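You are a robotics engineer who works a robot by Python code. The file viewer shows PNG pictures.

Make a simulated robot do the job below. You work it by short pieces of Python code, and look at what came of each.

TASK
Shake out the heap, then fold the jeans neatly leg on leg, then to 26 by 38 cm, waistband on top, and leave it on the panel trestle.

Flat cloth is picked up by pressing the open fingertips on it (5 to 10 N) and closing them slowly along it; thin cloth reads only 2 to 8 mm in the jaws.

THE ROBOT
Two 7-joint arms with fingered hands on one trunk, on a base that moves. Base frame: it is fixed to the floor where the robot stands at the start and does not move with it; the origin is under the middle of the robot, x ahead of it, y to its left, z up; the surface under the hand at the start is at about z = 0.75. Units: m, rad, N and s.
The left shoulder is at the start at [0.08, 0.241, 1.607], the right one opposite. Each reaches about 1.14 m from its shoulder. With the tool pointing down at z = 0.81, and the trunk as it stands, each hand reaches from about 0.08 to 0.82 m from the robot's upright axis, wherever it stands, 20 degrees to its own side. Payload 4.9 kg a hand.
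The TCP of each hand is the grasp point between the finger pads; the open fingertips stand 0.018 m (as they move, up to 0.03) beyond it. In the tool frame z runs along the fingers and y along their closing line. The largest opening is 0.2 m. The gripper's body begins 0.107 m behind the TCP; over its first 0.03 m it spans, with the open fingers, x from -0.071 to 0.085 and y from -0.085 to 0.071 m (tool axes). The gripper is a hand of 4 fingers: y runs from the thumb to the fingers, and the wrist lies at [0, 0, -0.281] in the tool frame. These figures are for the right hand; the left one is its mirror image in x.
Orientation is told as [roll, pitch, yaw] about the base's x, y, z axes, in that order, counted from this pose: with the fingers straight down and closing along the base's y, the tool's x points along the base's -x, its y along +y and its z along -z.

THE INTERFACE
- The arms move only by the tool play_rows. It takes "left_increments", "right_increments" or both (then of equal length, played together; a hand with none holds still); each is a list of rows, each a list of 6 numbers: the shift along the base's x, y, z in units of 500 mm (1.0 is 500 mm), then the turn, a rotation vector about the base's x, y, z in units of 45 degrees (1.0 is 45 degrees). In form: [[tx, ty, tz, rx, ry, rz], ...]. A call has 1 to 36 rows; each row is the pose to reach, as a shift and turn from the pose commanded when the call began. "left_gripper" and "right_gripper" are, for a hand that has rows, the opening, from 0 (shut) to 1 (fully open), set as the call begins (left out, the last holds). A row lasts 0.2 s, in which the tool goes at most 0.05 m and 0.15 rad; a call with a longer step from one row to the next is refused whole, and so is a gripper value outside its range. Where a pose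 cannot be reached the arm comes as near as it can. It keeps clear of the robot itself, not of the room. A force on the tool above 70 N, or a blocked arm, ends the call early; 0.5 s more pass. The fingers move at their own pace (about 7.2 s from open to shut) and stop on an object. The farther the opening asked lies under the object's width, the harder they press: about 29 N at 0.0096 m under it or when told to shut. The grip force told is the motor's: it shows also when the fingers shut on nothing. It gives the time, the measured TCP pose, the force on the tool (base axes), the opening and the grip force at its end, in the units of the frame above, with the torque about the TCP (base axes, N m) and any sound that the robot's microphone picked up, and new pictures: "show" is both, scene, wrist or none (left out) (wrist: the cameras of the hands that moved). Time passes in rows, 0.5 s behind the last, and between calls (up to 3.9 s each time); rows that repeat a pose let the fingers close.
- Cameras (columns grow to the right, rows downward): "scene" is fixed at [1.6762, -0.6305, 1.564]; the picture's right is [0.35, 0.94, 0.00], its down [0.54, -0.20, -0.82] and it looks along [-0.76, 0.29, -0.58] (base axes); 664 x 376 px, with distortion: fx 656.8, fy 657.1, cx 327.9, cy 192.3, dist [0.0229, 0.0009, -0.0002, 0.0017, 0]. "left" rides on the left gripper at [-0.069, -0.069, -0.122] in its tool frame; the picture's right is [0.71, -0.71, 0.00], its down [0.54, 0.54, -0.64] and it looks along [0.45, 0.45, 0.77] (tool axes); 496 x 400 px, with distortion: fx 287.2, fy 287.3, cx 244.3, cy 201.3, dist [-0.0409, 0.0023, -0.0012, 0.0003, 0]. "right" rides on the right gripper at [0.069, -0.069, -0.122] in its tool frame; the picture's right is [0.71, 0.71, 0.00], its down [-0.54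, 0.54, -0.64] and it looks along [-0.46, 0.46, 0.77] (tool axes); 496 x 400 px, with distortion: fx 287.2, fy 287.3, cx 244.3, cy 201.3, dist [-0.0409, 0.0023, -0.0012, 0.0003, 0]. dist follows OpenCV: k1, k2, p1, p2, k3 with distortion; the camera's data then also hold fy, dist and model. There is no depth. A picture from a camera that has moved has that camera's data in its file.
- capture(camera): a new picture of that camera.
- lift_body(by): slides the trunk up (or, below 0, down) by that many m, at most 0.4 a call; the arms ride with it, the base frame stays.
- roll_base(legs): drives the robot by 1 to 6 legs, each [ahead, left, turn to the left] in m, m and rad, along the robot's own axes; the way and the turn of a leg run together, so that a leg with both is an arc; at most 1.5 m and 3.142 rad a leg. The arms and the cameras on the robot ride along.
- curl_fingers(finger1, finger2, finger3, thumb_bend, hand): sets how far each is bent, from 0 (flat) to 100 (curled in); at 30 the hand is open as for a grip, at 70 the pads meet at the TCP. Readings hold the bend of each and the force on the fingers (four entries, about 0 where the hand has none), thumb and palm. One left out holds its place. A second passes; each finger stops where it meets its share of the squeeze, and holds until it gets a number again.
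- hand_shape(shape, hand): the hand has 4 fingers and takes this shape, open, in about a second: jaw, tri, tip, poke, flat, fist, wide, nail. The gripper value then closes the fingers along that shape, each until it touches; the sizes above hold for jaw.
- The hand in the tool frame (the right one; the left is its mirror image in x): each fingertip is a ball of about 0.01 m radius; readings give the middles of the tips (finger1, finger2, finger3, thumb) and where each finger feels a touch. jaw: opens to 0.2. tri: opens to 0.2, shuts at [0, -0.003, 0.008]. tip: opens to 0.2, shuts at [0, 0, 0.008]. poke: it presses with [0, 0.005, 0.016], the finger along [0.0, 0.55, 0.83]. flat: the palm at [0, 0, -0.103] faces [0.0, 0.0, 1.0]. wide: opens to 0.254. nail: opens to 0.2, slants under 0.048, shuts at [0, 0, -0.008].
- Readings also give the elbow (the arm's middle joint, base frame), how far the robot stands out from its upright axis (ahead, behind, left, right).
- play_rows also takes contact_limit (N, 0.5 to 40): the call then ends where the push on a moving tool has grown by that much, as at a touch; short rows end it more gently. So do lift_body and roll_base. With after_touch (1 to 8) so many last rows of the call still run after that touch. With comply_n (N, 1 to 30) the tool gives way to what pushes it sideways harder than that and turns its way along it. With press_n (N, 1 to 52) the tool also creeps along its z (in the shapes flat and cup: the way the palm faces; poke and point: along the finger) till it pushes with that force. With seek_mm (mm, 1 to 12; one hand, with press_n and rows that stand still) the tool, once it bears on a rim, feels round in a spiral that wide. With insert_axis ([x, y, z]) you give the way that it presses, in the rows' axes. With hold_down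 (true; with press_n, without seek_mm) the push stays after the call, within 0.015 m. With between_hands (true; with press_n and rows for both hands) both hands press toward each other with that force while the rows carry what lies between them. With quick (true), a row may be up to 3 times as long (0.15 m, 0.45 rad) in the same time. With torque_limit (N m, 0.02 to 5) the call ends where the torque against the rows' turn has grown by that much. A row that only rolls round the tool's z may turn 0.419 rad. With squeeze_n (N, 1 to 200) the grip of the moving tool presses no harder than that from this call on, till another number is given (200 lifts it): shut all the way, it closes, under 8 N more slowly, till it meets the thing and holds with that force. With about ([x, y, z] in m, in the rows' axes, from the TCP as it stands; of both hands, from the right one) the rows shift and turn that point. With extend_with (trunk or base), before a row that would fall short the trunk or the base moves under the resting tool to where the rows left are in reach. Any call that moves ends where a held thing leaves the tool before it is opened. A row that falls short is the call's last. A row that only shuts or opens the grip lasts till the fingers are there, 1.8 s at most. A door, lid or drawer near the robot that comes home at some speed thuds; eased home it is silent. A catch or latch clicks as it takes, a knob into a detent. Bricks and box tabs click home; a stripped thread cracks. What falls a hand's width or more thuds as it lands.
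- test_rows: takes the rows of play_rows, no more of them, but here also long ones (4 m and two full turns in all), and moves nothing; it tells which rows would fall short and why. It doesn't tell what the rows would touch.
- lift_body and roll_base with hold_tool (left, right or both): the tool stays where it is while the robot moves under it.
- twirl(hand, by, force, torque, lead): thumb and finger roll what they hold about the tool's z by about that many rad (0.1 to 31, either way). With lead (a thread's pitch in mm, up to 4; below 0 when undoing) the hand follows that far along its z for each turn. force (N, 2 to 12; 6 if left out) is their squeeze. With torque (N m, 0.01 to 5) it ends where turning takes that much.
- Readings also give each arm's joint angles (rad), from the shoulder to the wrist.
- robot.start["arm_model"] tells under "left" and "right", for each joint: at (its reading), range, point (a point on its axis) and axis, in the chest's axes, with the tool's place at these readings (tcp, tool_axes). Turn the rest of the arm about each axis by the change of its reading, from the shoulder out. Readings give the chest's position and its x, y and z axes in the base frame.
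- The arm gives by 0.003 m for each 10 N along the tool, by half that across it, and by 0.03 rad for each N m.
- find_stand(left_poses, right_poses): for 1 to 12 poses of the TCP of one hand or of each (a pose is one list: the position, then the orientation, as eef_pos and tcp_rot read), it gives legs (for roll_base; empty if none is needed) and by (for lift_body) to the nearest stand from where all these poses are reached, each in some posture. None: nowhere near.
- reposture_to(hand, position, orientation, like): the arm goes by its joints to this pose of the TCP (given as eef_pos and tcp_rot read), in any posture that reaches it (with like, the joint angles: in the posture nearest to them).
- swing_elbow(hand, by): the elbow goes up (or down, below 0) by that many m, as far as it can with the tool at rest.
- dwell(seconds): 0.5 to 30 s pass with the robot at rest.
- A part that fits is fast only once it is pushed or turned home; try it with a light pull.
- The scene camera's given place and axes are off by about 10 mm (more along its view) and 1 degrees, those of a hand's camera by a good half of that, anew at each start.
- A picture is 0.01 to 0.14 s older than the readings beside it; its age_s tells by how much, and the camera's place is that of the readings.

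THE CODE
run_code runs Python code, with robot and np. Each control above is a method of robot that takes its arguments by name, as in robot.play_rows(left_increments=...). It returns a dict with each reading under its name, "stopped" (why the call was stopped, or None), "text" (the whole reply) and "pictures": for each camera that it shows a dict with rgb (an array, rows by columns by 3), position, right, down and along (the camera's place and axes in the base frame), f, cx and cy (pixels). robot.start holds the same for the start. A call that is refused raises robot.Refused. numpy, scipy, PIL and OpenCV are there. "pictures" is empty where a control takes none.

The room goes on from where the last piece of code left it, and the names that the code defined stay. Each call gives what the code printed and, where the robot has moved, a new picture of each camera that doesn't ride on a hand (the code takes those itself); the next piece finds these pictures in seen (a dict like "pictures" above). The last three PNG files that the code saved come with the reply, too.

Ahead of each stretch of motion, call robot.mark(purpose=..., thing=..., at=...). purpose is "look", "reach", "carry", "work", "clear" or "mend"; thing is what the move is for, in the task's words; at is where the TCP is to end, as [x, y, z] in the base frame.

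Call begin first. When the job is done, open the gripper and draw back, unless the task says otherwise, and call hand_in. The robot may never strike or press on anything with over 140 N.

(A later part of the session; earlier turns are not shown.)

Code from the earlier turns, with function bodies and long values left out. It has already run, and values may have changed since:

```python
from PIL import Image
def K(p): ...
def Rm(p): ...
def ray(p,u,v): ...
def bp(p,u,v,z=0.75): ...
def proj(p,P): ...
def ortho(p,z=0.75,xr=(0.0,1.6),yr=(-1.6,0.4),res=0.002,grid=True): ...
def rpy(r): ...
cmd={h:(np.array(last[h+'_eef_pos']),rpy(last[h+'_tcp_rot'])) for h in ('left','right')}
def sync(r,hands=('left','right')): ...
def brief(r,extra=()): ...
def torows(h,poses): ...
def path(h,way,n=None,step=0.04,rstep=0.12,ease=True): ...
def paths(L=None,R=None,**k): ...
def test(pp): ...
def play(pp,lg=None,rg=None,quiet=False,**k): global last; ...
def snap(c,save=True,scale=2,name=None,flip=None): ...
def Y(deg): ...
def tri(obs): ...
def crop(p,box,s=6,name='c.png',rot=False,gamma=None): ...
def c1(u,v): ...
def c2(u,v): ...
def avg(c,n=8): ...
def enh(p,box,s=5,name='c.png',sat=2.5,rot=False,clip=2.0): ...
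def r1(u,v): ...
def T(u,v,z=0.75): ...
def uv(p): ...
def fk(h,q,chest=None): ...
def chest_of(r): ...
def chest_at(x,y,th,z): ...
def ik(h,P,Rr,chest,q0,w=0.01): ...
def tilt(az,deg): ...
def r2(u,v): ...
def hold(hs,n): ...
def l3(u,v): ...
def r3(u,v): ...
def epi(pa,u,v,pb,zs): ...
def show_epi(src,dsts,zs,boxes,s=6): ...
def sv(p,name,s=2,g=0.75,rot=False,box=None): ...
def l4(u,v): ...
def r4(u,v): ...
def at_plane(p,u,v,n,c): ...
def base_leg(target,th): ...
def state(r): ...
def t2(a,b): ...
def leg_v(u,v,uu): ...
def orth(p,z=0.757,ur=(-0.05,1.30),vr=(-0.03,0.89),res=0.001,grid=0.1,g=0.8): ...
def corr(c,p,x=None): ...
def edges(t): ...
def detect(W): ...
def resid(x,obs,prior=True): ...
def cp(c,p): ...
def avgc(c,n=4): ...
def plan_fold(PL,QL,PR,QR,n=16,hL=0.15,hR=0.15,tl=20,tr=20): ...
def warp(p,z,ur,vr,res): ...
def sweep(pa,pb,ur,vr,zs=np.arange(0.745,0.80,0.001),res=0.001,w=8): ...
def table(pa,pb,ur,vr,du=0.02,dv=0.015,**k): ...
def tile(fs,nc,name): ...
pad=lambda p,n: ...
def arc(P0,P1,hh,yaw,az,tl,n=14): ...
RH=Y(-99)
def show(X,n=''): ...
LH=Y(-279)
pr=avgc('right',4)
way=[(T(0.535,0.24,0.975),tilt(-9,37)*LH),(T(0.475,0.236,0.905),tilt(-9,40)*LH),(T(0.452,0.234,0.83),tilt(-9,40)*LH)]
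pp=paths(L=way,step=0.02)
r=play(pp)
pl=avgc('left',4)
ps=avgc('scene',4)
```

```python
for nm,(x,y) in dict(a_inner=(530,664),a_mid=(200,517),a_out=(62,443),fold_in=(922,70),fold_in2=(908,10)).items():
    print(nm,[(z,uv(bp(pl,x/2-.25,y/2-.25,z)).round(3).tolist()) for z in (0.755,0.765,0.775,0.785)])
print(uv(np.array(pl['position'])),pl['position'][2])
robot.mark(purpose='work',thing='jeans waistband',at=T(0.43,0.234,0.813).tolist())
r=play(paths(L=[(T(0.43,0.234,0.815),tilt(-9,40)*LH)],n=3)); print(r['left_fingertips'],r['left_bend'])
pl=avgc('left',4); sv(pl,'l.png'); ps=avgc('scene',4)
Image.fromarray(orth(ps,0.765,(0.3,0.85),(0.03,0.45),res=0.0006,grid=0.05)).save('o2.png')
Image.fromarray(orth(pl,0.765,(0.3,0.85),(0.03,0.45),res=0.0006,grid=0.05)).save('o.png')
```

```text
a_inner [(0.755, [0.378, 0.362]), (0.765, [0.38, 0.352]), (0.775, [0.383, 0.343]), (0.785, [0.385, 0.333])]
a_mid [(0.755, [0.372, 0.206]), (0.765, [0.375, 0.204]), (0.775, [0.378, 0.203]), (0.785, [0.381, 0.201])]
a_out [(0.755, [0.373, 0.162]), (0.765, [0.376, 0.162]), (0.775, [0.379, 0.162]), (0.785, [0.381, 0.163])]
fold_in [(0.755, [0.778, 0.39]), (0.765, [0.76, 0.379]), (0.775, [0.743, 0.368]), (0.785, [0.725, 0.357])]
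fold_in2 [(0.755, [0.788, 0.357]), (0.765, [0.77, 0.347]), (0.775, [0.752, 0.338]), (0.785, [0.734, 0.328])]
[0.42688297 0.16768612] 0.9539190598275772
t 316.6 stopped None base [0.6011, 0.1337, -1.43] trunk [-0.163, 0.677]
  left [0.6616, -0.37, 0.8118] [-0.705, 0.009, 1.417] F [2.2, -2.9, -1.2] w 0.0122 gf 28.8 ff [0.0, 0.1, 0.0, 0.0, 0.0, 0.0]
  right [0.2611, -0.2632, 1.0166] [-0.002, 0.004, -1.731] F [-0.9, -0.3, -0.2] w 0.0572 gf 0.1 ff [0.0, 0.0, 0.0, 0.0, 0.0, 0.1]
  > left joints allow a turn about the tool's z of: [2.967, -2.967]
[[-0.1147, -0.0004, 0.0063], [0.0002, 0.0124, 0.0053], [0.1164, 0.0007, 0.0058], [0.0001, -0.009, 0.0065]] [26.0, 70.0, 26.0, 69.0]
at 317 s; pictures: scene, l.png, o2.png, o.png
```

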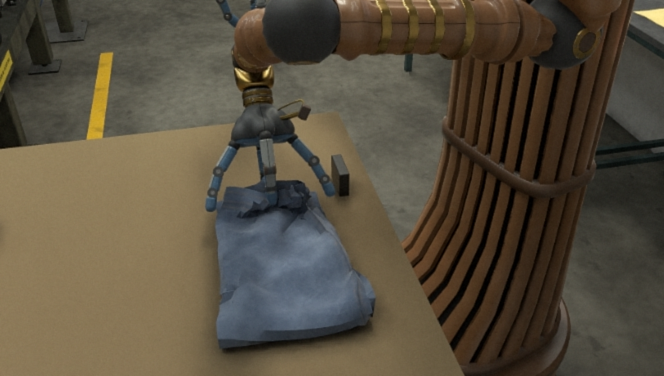

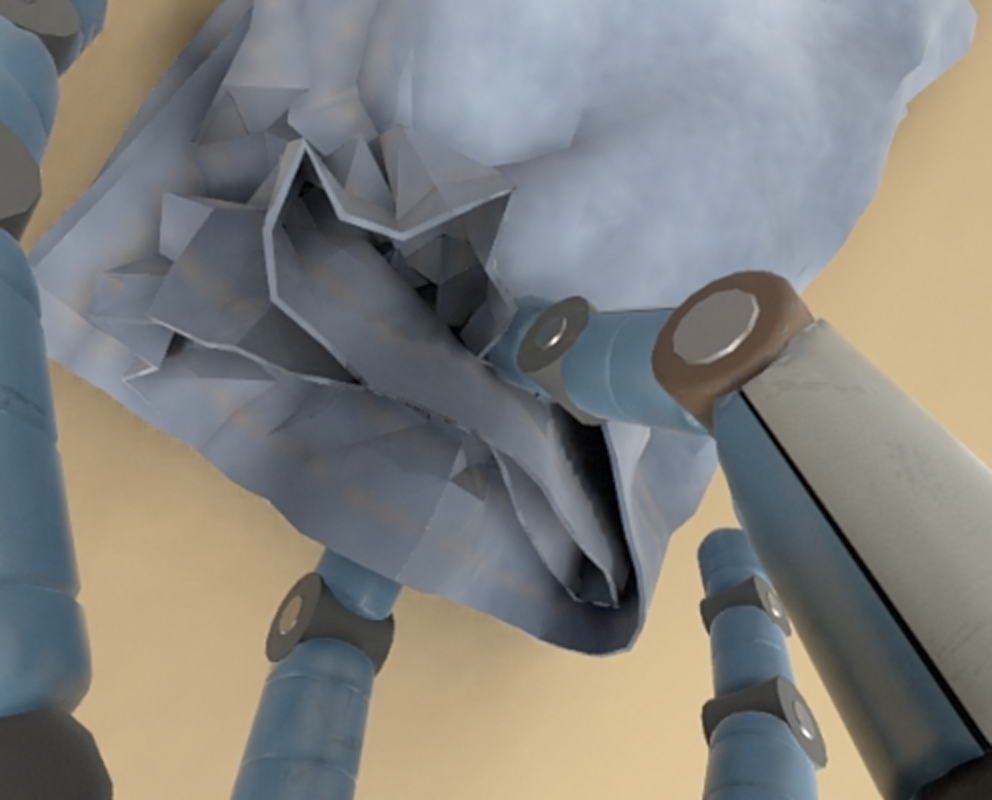

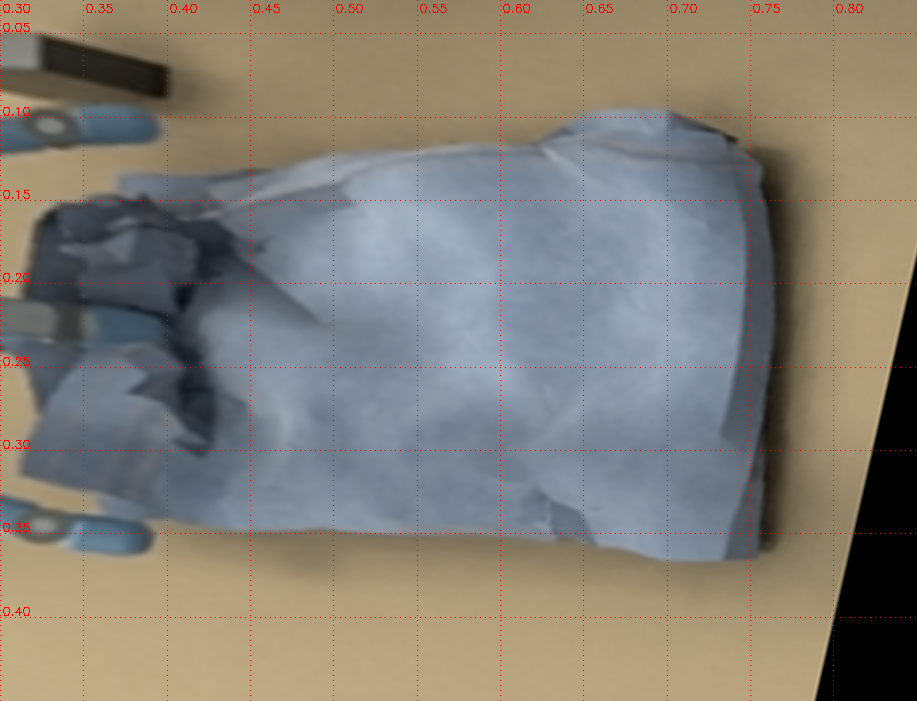

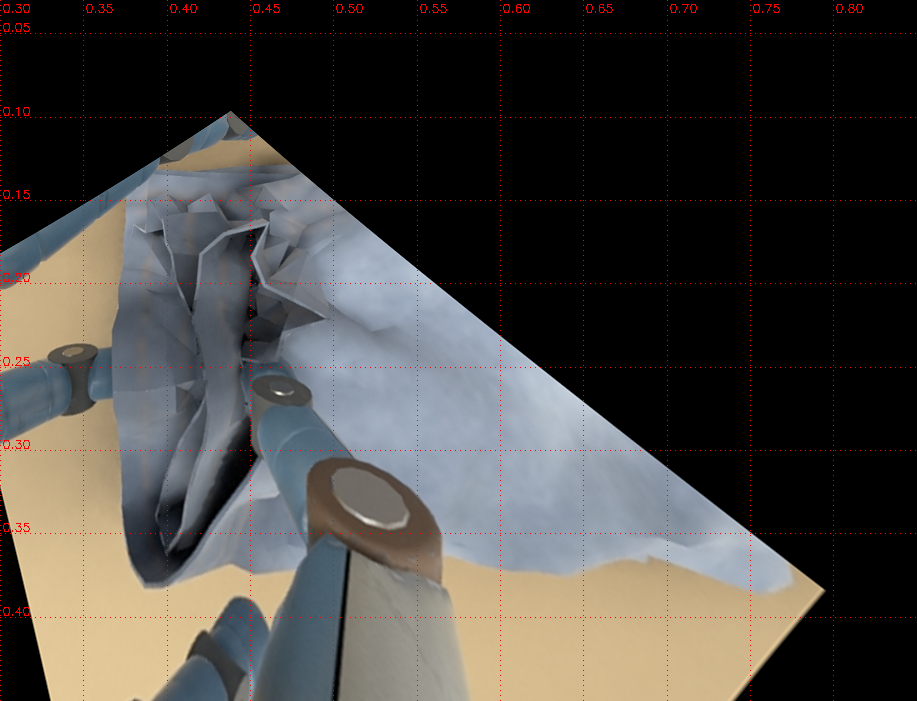

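```python
robot.mark(purpose='clear',thing='jeans waistband',at=T(0.36,0.245,0.90).tolist())
r=robot.curl_fingers(finger2=66,thumb_bend=61,hand='left'); last=r; brief(r,('fingertips','bend'))
way=[(T(0.395,0.238,0.815),tilt(-9,22)*LH),(T(0.36,0.244,0.812),tilt(-9,4)*LH),(T(0.335,0.248,0.815),LH),(T(0.335,0.248,0.85),LH),(T(0.40,0.24,0.95),LH)]
pp=paths(L=way,step=0.02,rstep=0.1)
test(pp)
r=play(pp)
pl=avgc('left',4); sv(pl,'l.png'); ps=avgc('scene',4); sv(ps,'s.png',s=4,box=(170,130,430,376))
Image.fromarray(orth(pl,0.78,(0.3,0.85),(0.03,0.45),res=0.0006,grid=0.05)).save('o.png')
```

```text
t 317.7 stopped None base [0.601, 0.1337, -1.43] trunk [-0.163, 0.677]
  left [0.661, -0.37, 0.8121] [-0.703, 0.009, 1.417] F [0.8, -2.1, -1.2] w 0.1048 gf 0.0 ff [0.0, 0.0, 0.1, 0.0, 0.0, 0.0] [[-0.1147, -0.0004, 0.0063], [0.0005, 0.0199, 0.0073], [0.1164, 0.0007, 0.0058], [-0.0001, -0.0325, 0.0083]] [26.0, 66.0, 26.0, 61.0]
  right [0.261, -0.2631, 1.0166] [-0.002, 0.004, -1.731] F [-0.8, -0.3, -0.1] w 0.0572 gf 0.0 ff [0.1, 0.1, 0.0, 0.0, 0.0, 0.1] [[0.0498, 0.0, 0.0079], [-0.0001, 0.0514, 0.0085], [-0.0493, -0.0002, 0.0076], [0.0003, -0.0523, 0.0076]] [54.0, 53.0, 54.0, 53.0]
every row is in reach
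left fingertips at the last pose, as now bent (base frame): [[0.648, -0.258, 0.94], [0.611, -0.369, 0.939], [0.613, -0.486, 0.941], [0.662, -0.376, 0.939]]
t 322.0 stopped None base [0.6011, 0.1337, -1.43] trunk [-0.163, 0.677]
  left [0.6307, -0.3711, 0.9478] [-0.007, 0.005, 1.415] F [-1.0, 1.1, -3.0] w 0.1048 gf 0.1 ff [0.0, 0.1, 0.0, 0.0, 0.0, 0.0]
  right [0.2609, -0.2632, 1.0166] [-0.002, 0.004, -1.731] F [-1.6, -0.7, 0.1] w 0.0572 gf 0.1 ff [0.0, 0.1, 0.1, 0.0, 0.0, 0.1]
  > left joints allow a turn about the tool's z of: [2.793, -3.316]
at 322 s; pictures: scene, l.png, s.png, o.png
```

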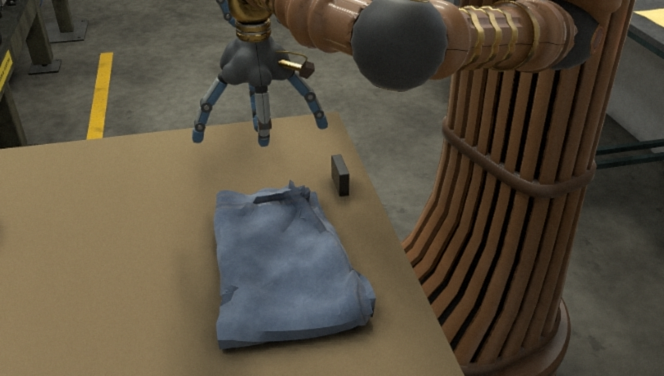

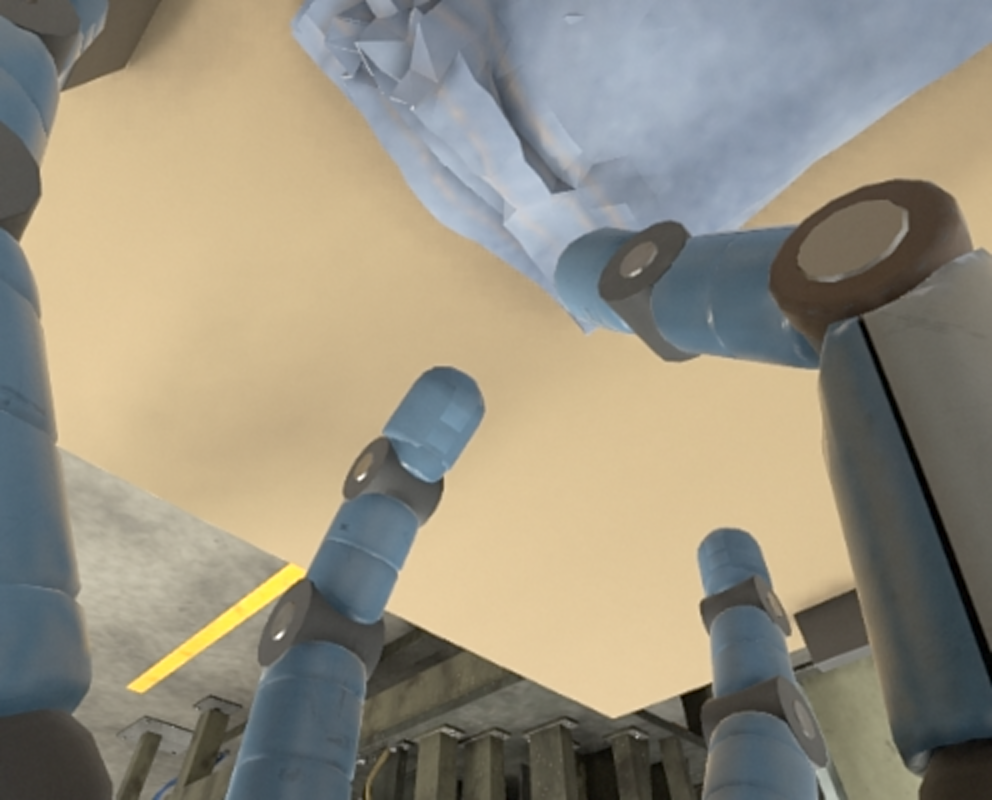

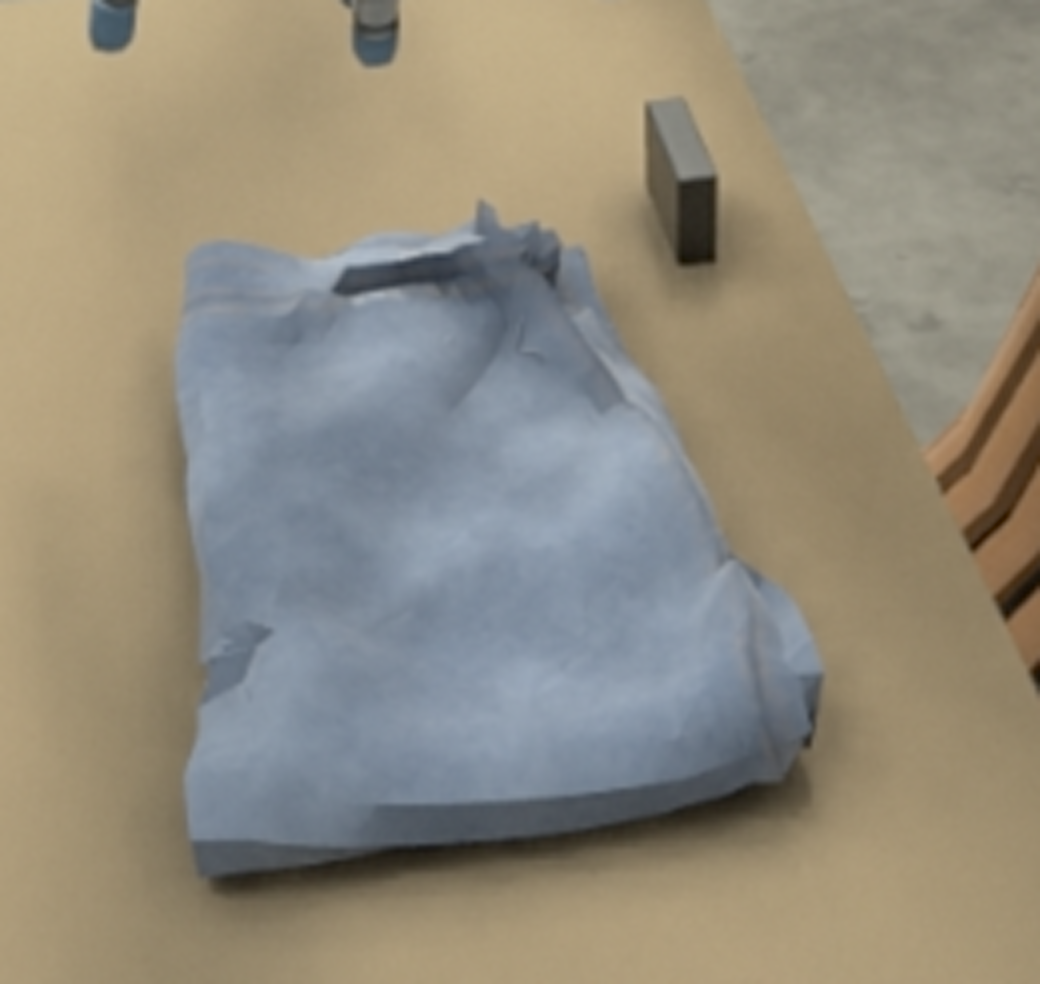

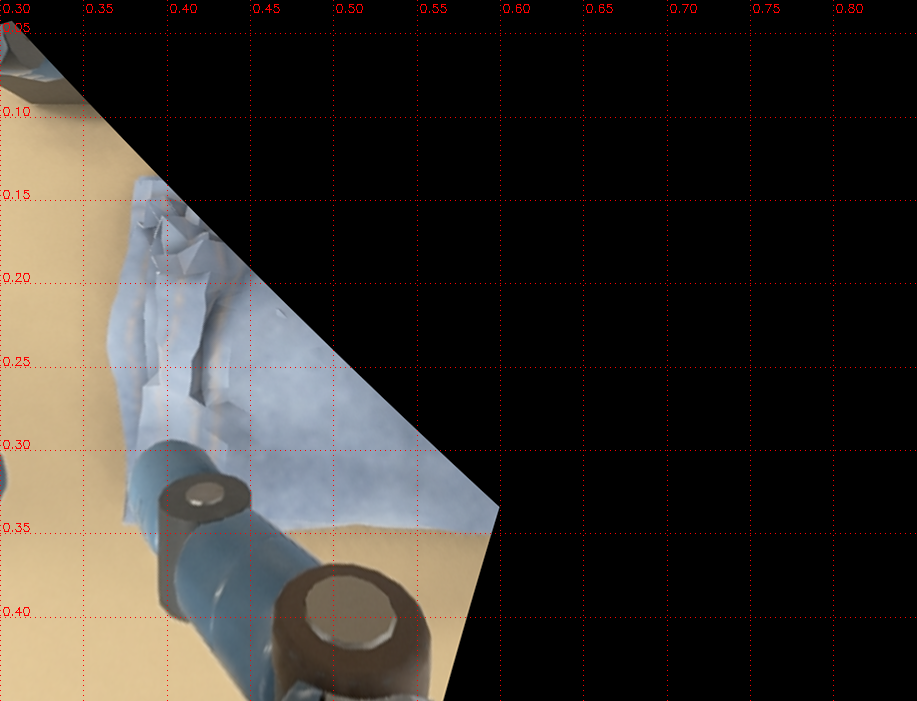

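```python
pl8=pl; ps8=ps
enh(pl,(130,0,330,175),s=6,name='c.png',sat=2)
pr=avgc('right',4); sv(pr,'r.png')
enh(ps,(205,170,335,235),s=9,name='e.png',sat=2)
print(uv(np.array(pl['position'])),pl['position'][2])
table(pl,ps,(0.38,0.52),(0.17,0.34),zs=np.arange(0.76,0.84,0.001))
```

```text
[0.46242565 0.17384315] 1.0619890938571988
v\u      0.38    0.40    0.42    0.44    0.46    0.48    0.50    0.52
0.170       -       -       -       -       -       -       -       -
0.185       -       -       -       -       -       -       -       -
0.200       -       -   67/72       -   39/68   34/63       -       -
0.215       -       -   62/61   38/58   31/77   30/64   27/57       -
0.230       -       -       -   49/72   43/78   70/57       -       -
0.245   28/65       -   55/62   46/83   43/64   13/57       -       -
0.260       -       -   55/69   44/69   45/60       -   63/72   65/62
0.275       -       -   56/65   42/59   37/59   41/56       -   75/68
0.290       -       -       -       -   37/66   63/61       -       -
0.305       -       -       -       -       -       -       -   46/56
0.320       -   71/60       -       -       -       -       -       -
0.335       -       -       -       -       -       -       -   23/68
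at 322 s; pictures: c.png, r.png, e.png
```

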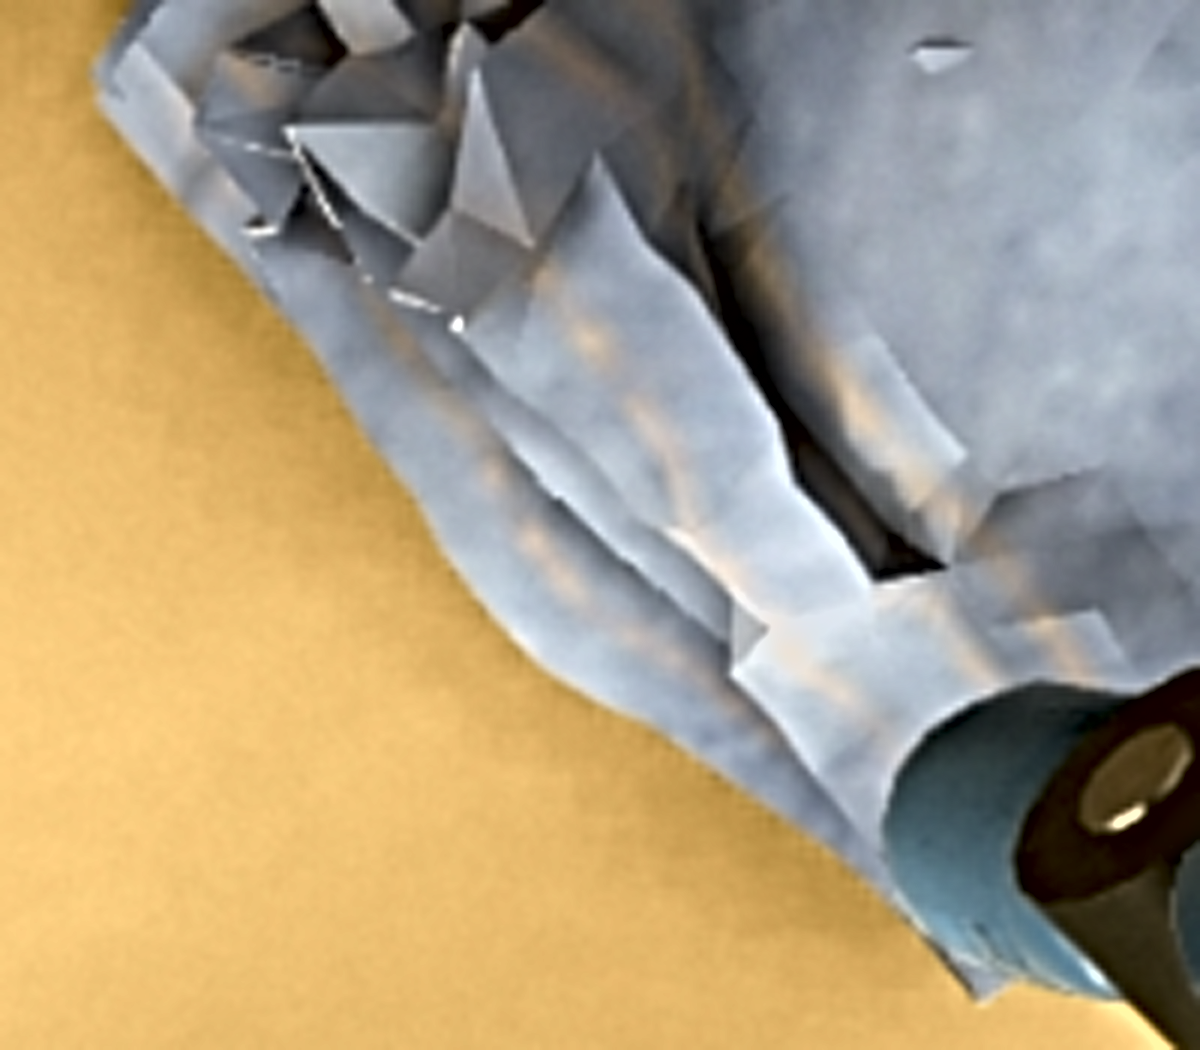

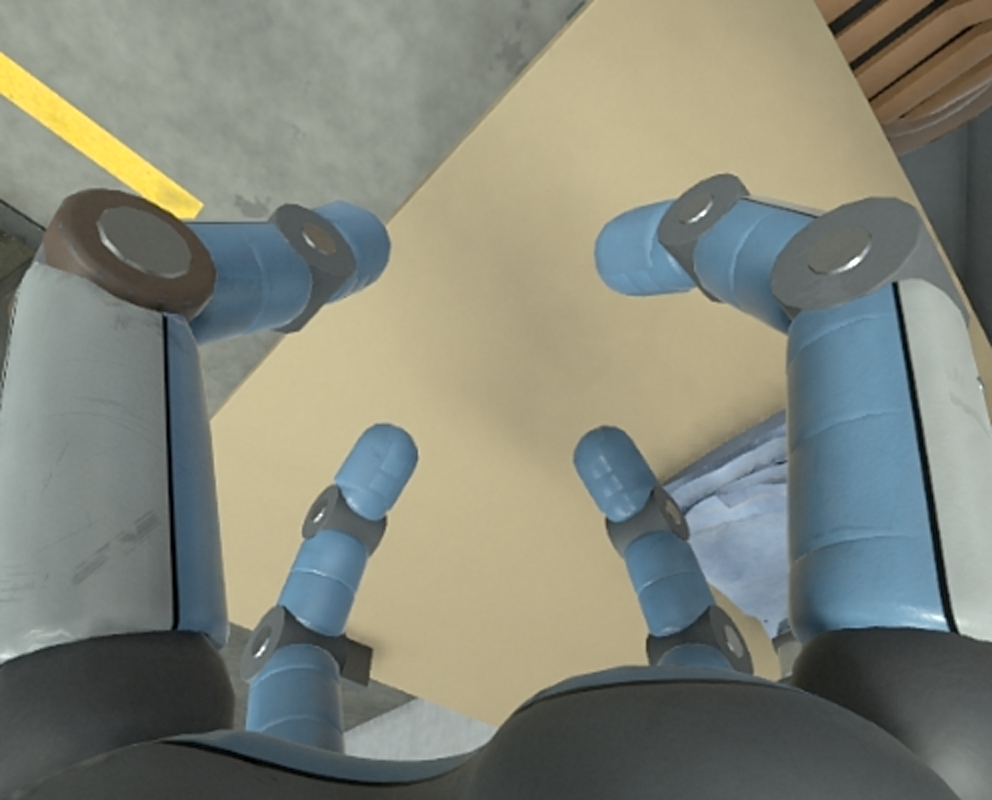

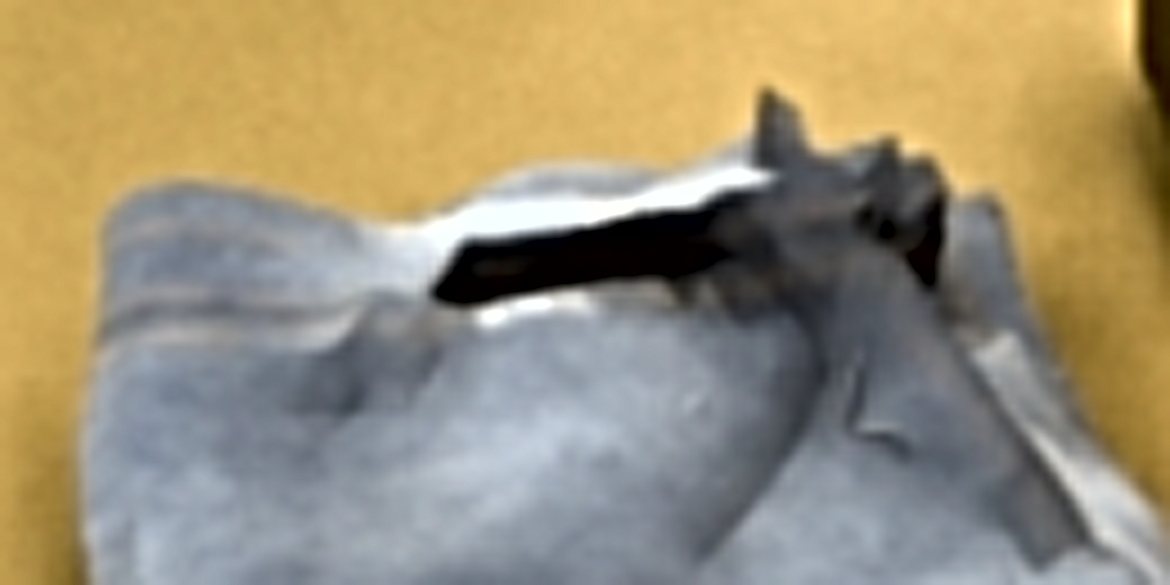

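```python
robot.mark(purpose='work',thing='jeans waistband',at=T(0.355,0.172,0.815).tolist())
r=robot.curl_fingers(finger1=59,finger2=61,finger3=59,hand='left'); last=r; brief(r,('fingertips','bend'))
assert abs(r['left_fingertips'][0][0])<0.06 and abs(r['left_fingertips'][2][0])<0.06
c0=cmd['left']
p1=path('left',[(T(0.475,0.245,0.87),LH),(T(0.495,0.248,0.83),LH)],step=0.035); cmd['left']=p1[-1]
p2=path('left',[(T(0.48,0.24,0.816),LH),(T(0.42,0.207,0.815),LH),(T(0.36,0.174,0.814),LH),(T(0.345,0.168,0.83),LH)],step=0.015); cmd['left']=p2[-1]
p3=path('left',[(T(0.36,0.17,0.885),LH),(T(0.48,0.17,0.96),LH)],step=0.04); cmd['left']=c0
test({'left':p1+p2+p3})
r=play({'left':p1+p2+p3})
pl=avgc('left',4); sv(pl,'l.png'); ps=avgc('scene',4); sv(ps,'s.png',s=4,box=(170,130,430,376))
Image.fromarray(orth(pl,0.785,(0.3,0.85),(0.03,0.45),res=0.0006,grid=0.05)).save('o.png')
```

```text
t 323.3 stopped None base [0.6011, 0.1337, -1.43] trunk [-0.163, 0.677]
  left [0.6305, -0.3713, 0.9472] [-0.009, 0.003, 1.415] F [-1.0, 0.8, -3.2] w 0.0511 gf 0.1 ff [0.0, 0.1, 0.0, 0.1, 0.0, 0.1] [[-0.0573, -0.0007, 0.0147], [0.0005, 0.0322, 0.0096], [0.0565, 0.0006, 0.0132], [-0.0001, -0.0325, 0.0083]] [50.0, 61.0, 50.0, 61.0]
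  right [0.261, -0.2631, 1.0167] [-0.002, 0.004, -1.731] F [-1.6, -0.6, 0.1] w 0.0572 gf 0.0 ff [0.1, 0.1, 0.0, 0.0, 0.1, 0.0] [[0.0498, 0.0, 0.0079], [-0.0001, 0.0514, 0.0085], [-0.0493, -0.0002, 0.0076], [0.0003, -0.0523, 0.0076]] [54.0, 53.0, 54.0, 53.0]
every row is in reach
left fingertips at the last pose, as now bent (base frame): [[0.729, -0.258, 0.942], [0.689, -0.31, 0.948], [0.712, -0.37, 0.943], [0.752, -0.32, 0.949]]
t 329.2 stopped None base [0.6011, 0.1337, -1.43] trunk [-0.163, 0.677]
  left [0.7201, -0.3146, 0.9569] [-0.005, 0.003, 1.415] F [-0.2, 0.9, -2.6] w 0.0342 gf 0.0 ff [0.0, 0.1, 0.0, 0.1, 0.1, 0.0]
  right [0.2608, -0.2632, 1.0166] [0.0, 0.004, -1.731] F [-1.3, 0.0, 0.4] w 0.0572 gf 0.0 ff [0.0, 0.1, 0.0, 0.0, 0.1, 0.0]
  > left joints allow a turn about the tool's z of: [2.793, -3.316]
at 329 s; pictures: scene, l.png, s.png, o.png
```

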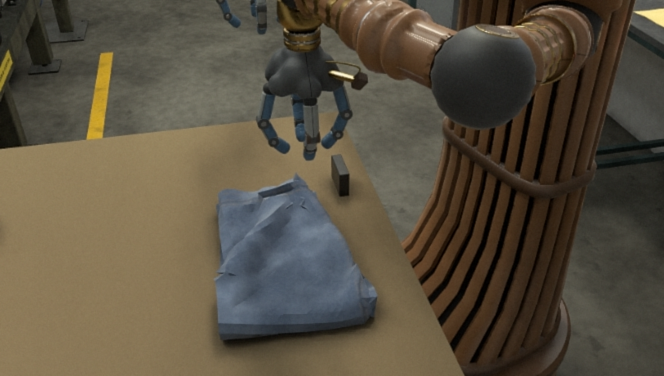

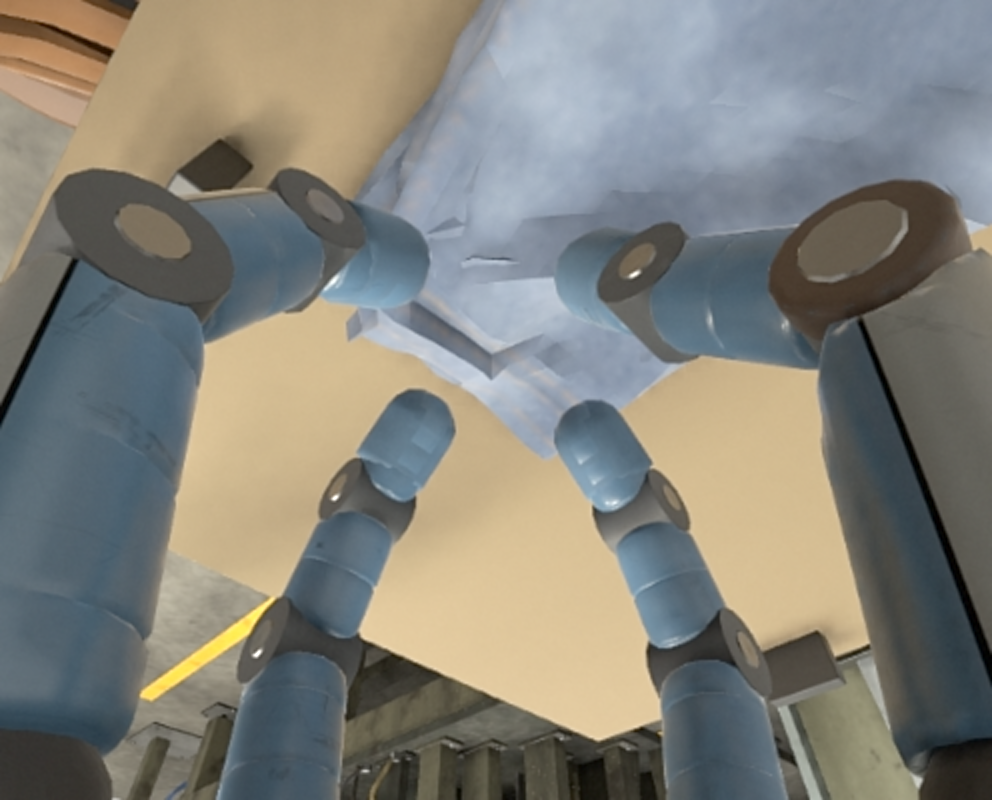

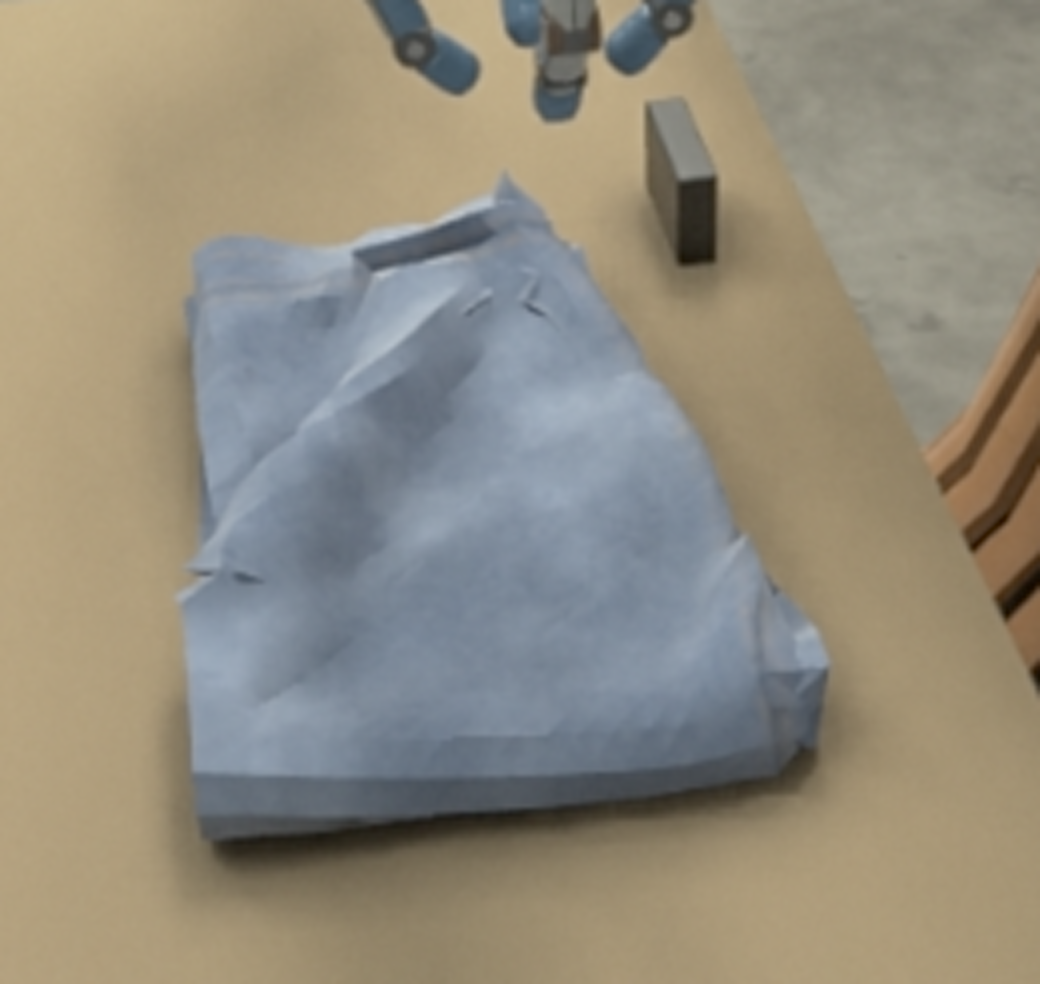

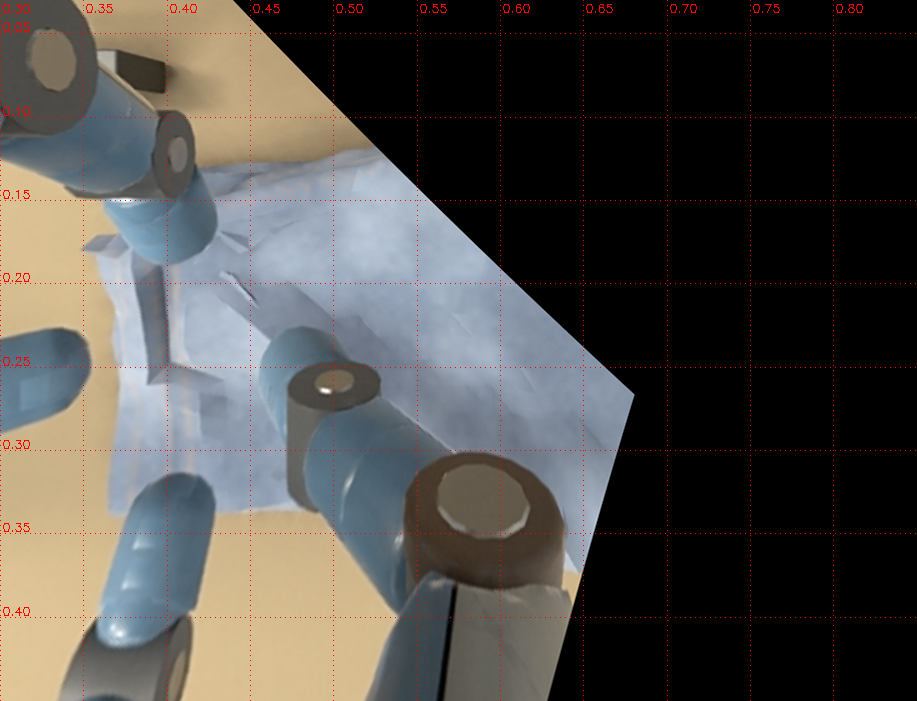

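```python
pl9=pl; ps9=ps
Image.fromarray(orth(ps,0.765,(0.3,0.85),(0.03,0.45),res=0.0006,grid=0.05)).save('o2.png')
enh(ps,(205,165,390,350),s=6,name='e.png',sat=2)
enh(pl,(160,0,496,240),s=4,name='c.png',sat=2)
table(pl,ps,(0.38,0.66),(0.14,0.35),zs=np.arange(0.76,0.84,0.001),w=10)
for nm,obs in {'crack':[(pl,488/2-.25,262/2-.25),(ps,170+478/4-.4,130+303/4-.4)],'step':[(pl,492/2-.25,376/2-.25),(ps,170+355/4-.4,130+252/4-.4)],'peak':[(pl,348/2-.25,338/2-.25),(ps,170+505/4-.4,130+173/4-.4)],'innercorner':[(pl,545/2-.25,458/2-.25),(ps,170+200/4-.4,130+245/4-.4)]}.items():
    X,e=tri(obs); show(X,nm); print('   ',e)
```

```text
v\u      0.38    0.40    0.42    0.44    0.46    0.48    0.50    0.52    0.54    0.56    0.58    0.60    0.62    0.64    0.66
0.140       -       -       -       -   43/62       -       -       -       -       -       -       -       -       -       -
0.155       -       -       -       -   44/60   44/57   38/55   39/57       -   17/65       -       -       -       -       -
0.170       -       -       -       -       -       -   31/68   32/75       -   21/67       -       -       -       -       -
0.185   60/55       -       -       -   43/64   33/74   31/79   30/82   32/68       -   27/57       -       -       -       -
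0.200   58/66   47/60   48/77   49/57   31/60   34/66   32/75   29/72   30/65   30/69   31/58   87/58       -       -       -
0.215       -   46/60   46/79   51/63   60/57       -       -   29/57   29/65   29/69   30/55       -       -       -       -
0.230   50/63   54/64   44/69       -       -       -       -       -   30/58   28/66   30/65       -       -   79/57       -
0.245   49/55   51/61       -   81/57       -       -       -       -       -   28/70   30/78   32/83       -   79/55       -
0.260       -   45/65       -   81/56       -       -       -       -       -       -   30/61   32/73   31/69       -       -
0.275   39/69   43/69   44/73       -       -       -       -       -       -       -       -       -   31/72   29/55       -
0.290       -       -   43/58       -       -       -       -       -       -       -       -       -       -       -       -
0.305       -       -       -       -       -       -       -       -       -       -       -       -       -       -       -
0.320       -       -       -       -       -       -       -       -       -       -       -       -       -   40/57       -
0.335       -       -       -       -       -       -       -       -       -       -   47/56       -       -       -       -
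0.350       -       -       -       -       -       -       -       -       -       -       -       -       -       -       -
crack [0.446 0.2  ] 0.793
    [array([0.1, 0.3]), array([0.1, 0. ])]
step [0.396 0.254] 0.797
    [array([0.1, 1. ]), array([0.4, 0.4])]
peak [0.369 0.172] 0.815
    [array([0.3, 1. ]), array([0.4, 0.3])]
innercorner [0.372 0.329] 0.796
    [array([-0. ,  1.1]), array([0.4, 0.6])]
at 329 s; pictures: o2.png, e.png, c.png
```

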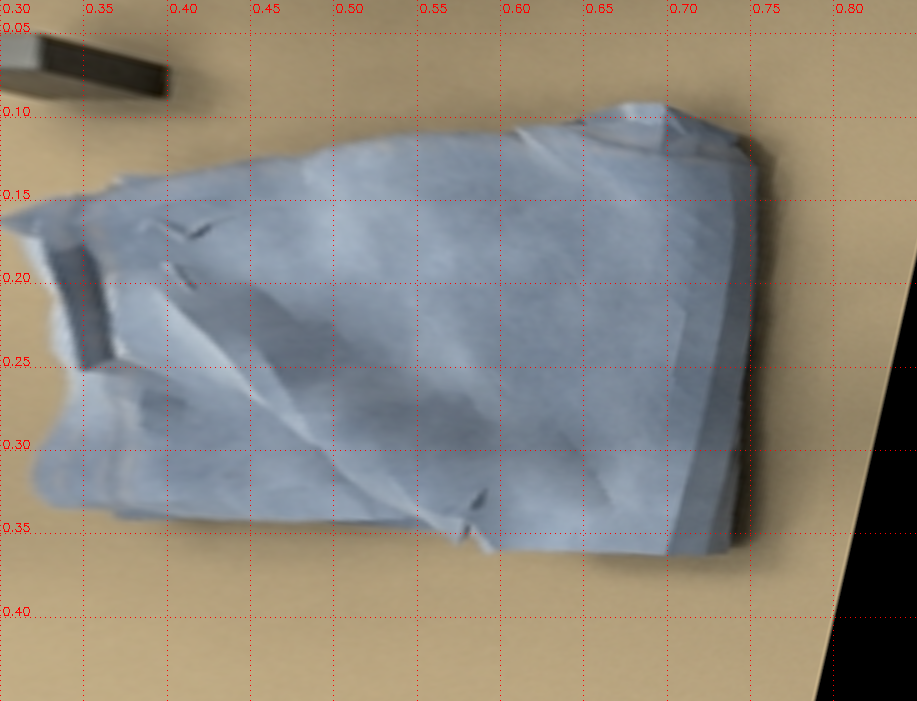

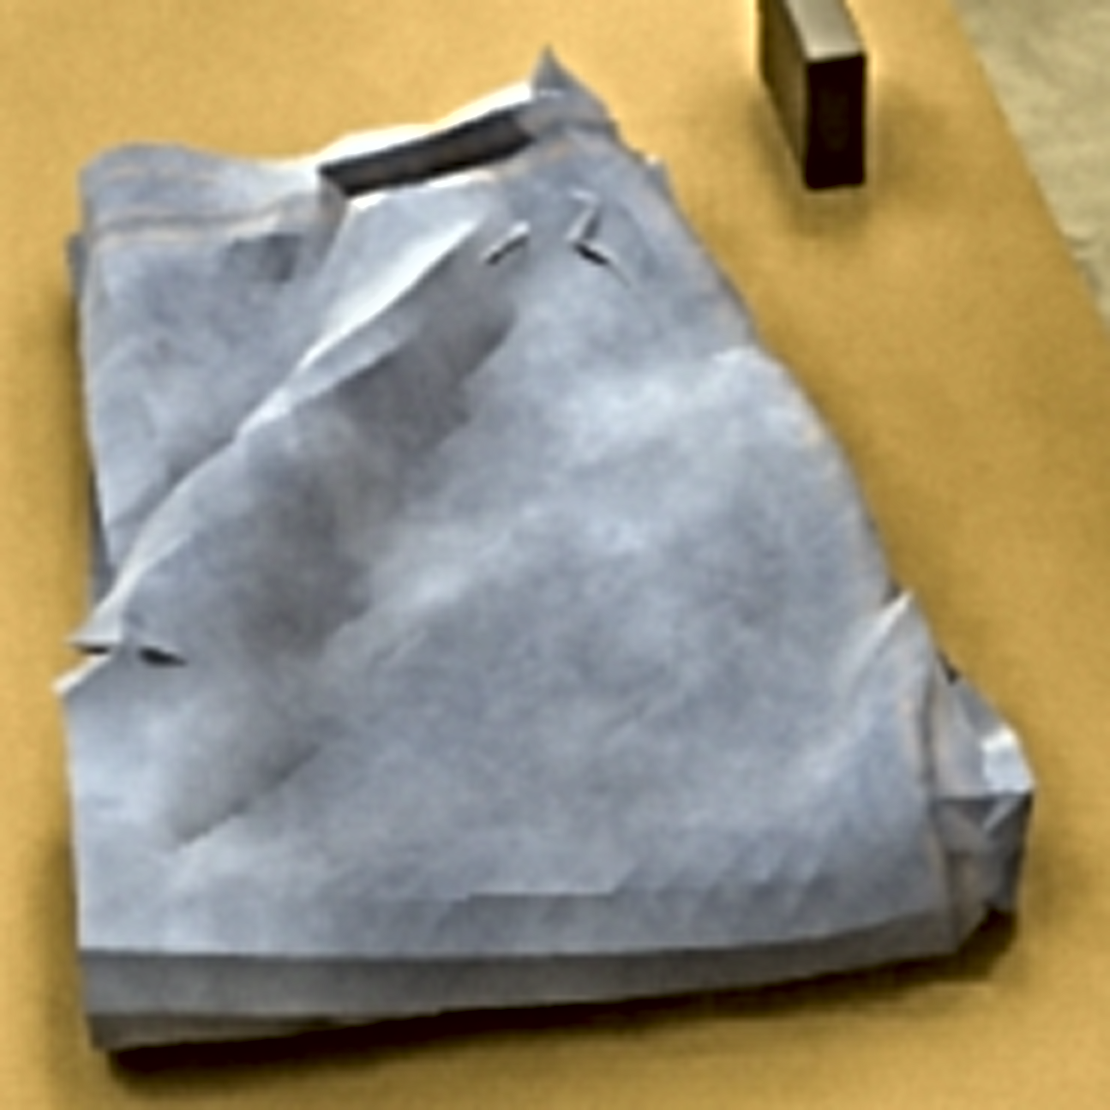

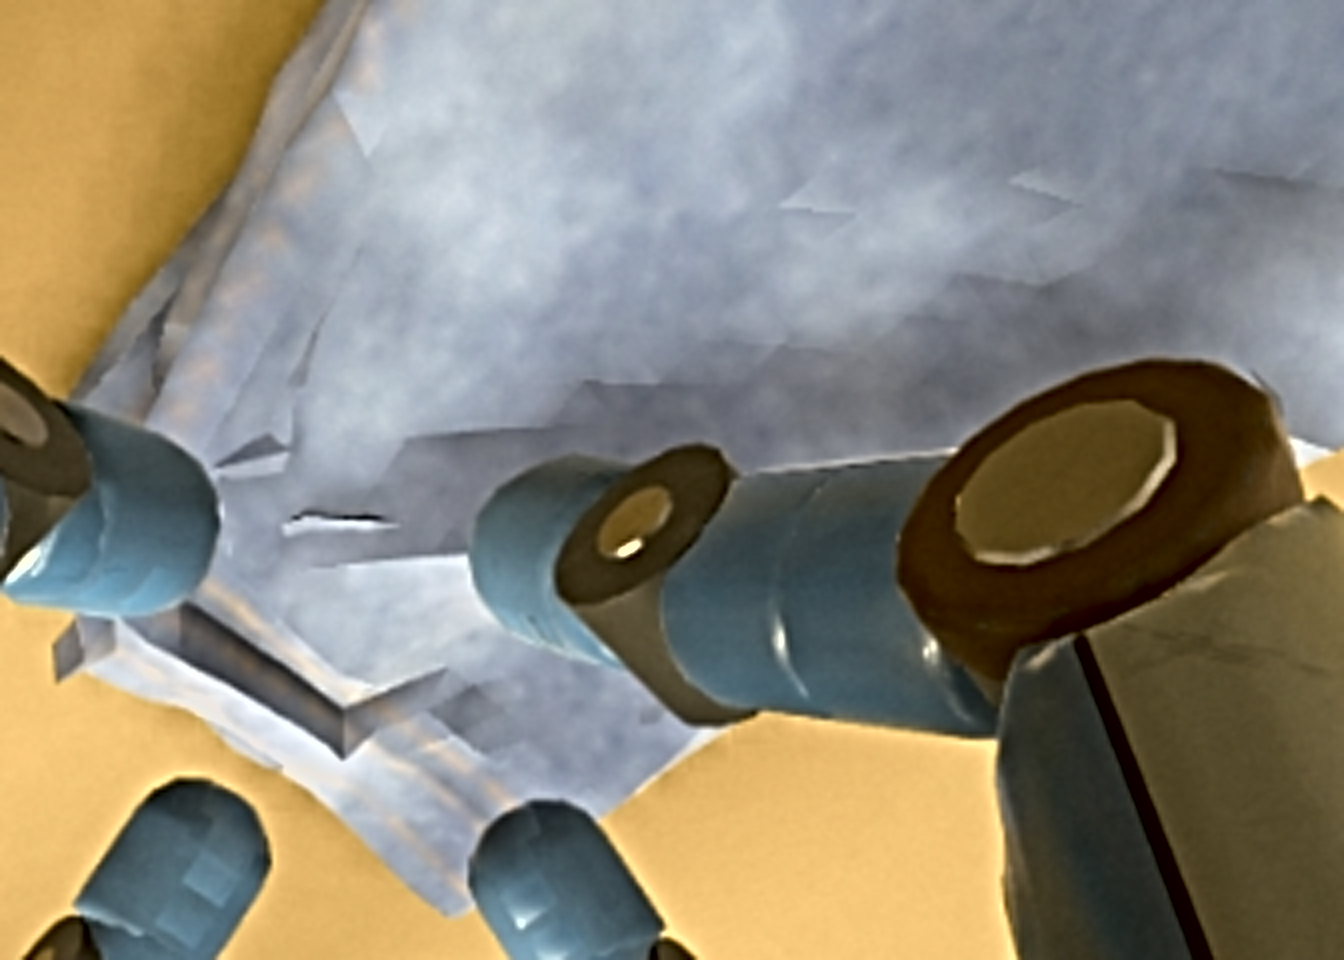

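```python
print(last['left_fingertips'])
robot.mark(purpose='work',thing='jeans',at=T(0.512,0.39,0.807).tolist())
c0=cmd['left']
p1=path('left',[(T(0.585,0.208,0.87),LH),(T(0.604,0.222,0.825),LH)],step=0.04); cmd['left']=p1[-1]
p2=path('left',[(T(0.596,0.24,0.809),LH),(T(0.555,0.312,0.809),LH),(T(0.512,0.39,0.808),LH),(T(0.508,0.403,0.825),LH)],step=0.015); cmd['left']=p2[-1]
p3=path('left',[(T(0.53,0.39,0.885),LH),(T(0.66,0.20,1.0),LH)],step=0.045); cmd['left']=c0
test({'left':p1+p2+p3})
r=play({'left':p1+p2+p3})
pl=avgc('left',4); sv(pl,'l.png'); ps=avgc('scene',4); sv(ps,'s.png',s=4,box=(170,130,430,376))
Image.fromarray(orth(pl,0.78,(0.3,0.85),(0.03,0.45),res=0.0006,grid=0.05)).save('o.png')
```

```text
[[-0.0365, -0.0003, 0.0091], [0.0006, 0.0323, 0.0088], [0.0375, -0.0005, 0.0083], [-0.0001, -0.0325, 0.0083]]
every row is in reach
left fingertips at the last pose, as now bent (base frame): [[0.899, -0.336, 0.988], [0.862, -0.369, 0.988], [0.888, -0.41, 0.989], [0.925, -0.377, 0.989]]
t 335.8 stopped None base [0.6011, 0.1337, -1.43] trunk [-0.163, 0.677]
  left [0.8937, -0.3725, 0.9974] [-0.009, 0.009, 1.415] F [-2.9, -2.2, -0.2] w 0.0346 gf 0.1 ff [0.0, 0.0, 0.0, 0.0, 0.0, 0.1]
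  right [0.2614, -0.2632, 1.0168] [-0.002, 0.004, -1.731] F [-0.6, -0.5, 0.4] w 0.0572 gf 0.0 ff [0.0, 0.1, 0.1, 0.1, 0.0, 0.0]
  > left joints allow a turn about the tool's z of: [2.269, -2.443]
at 336 s; pictures: scene, l.png, s.png, o.png
```

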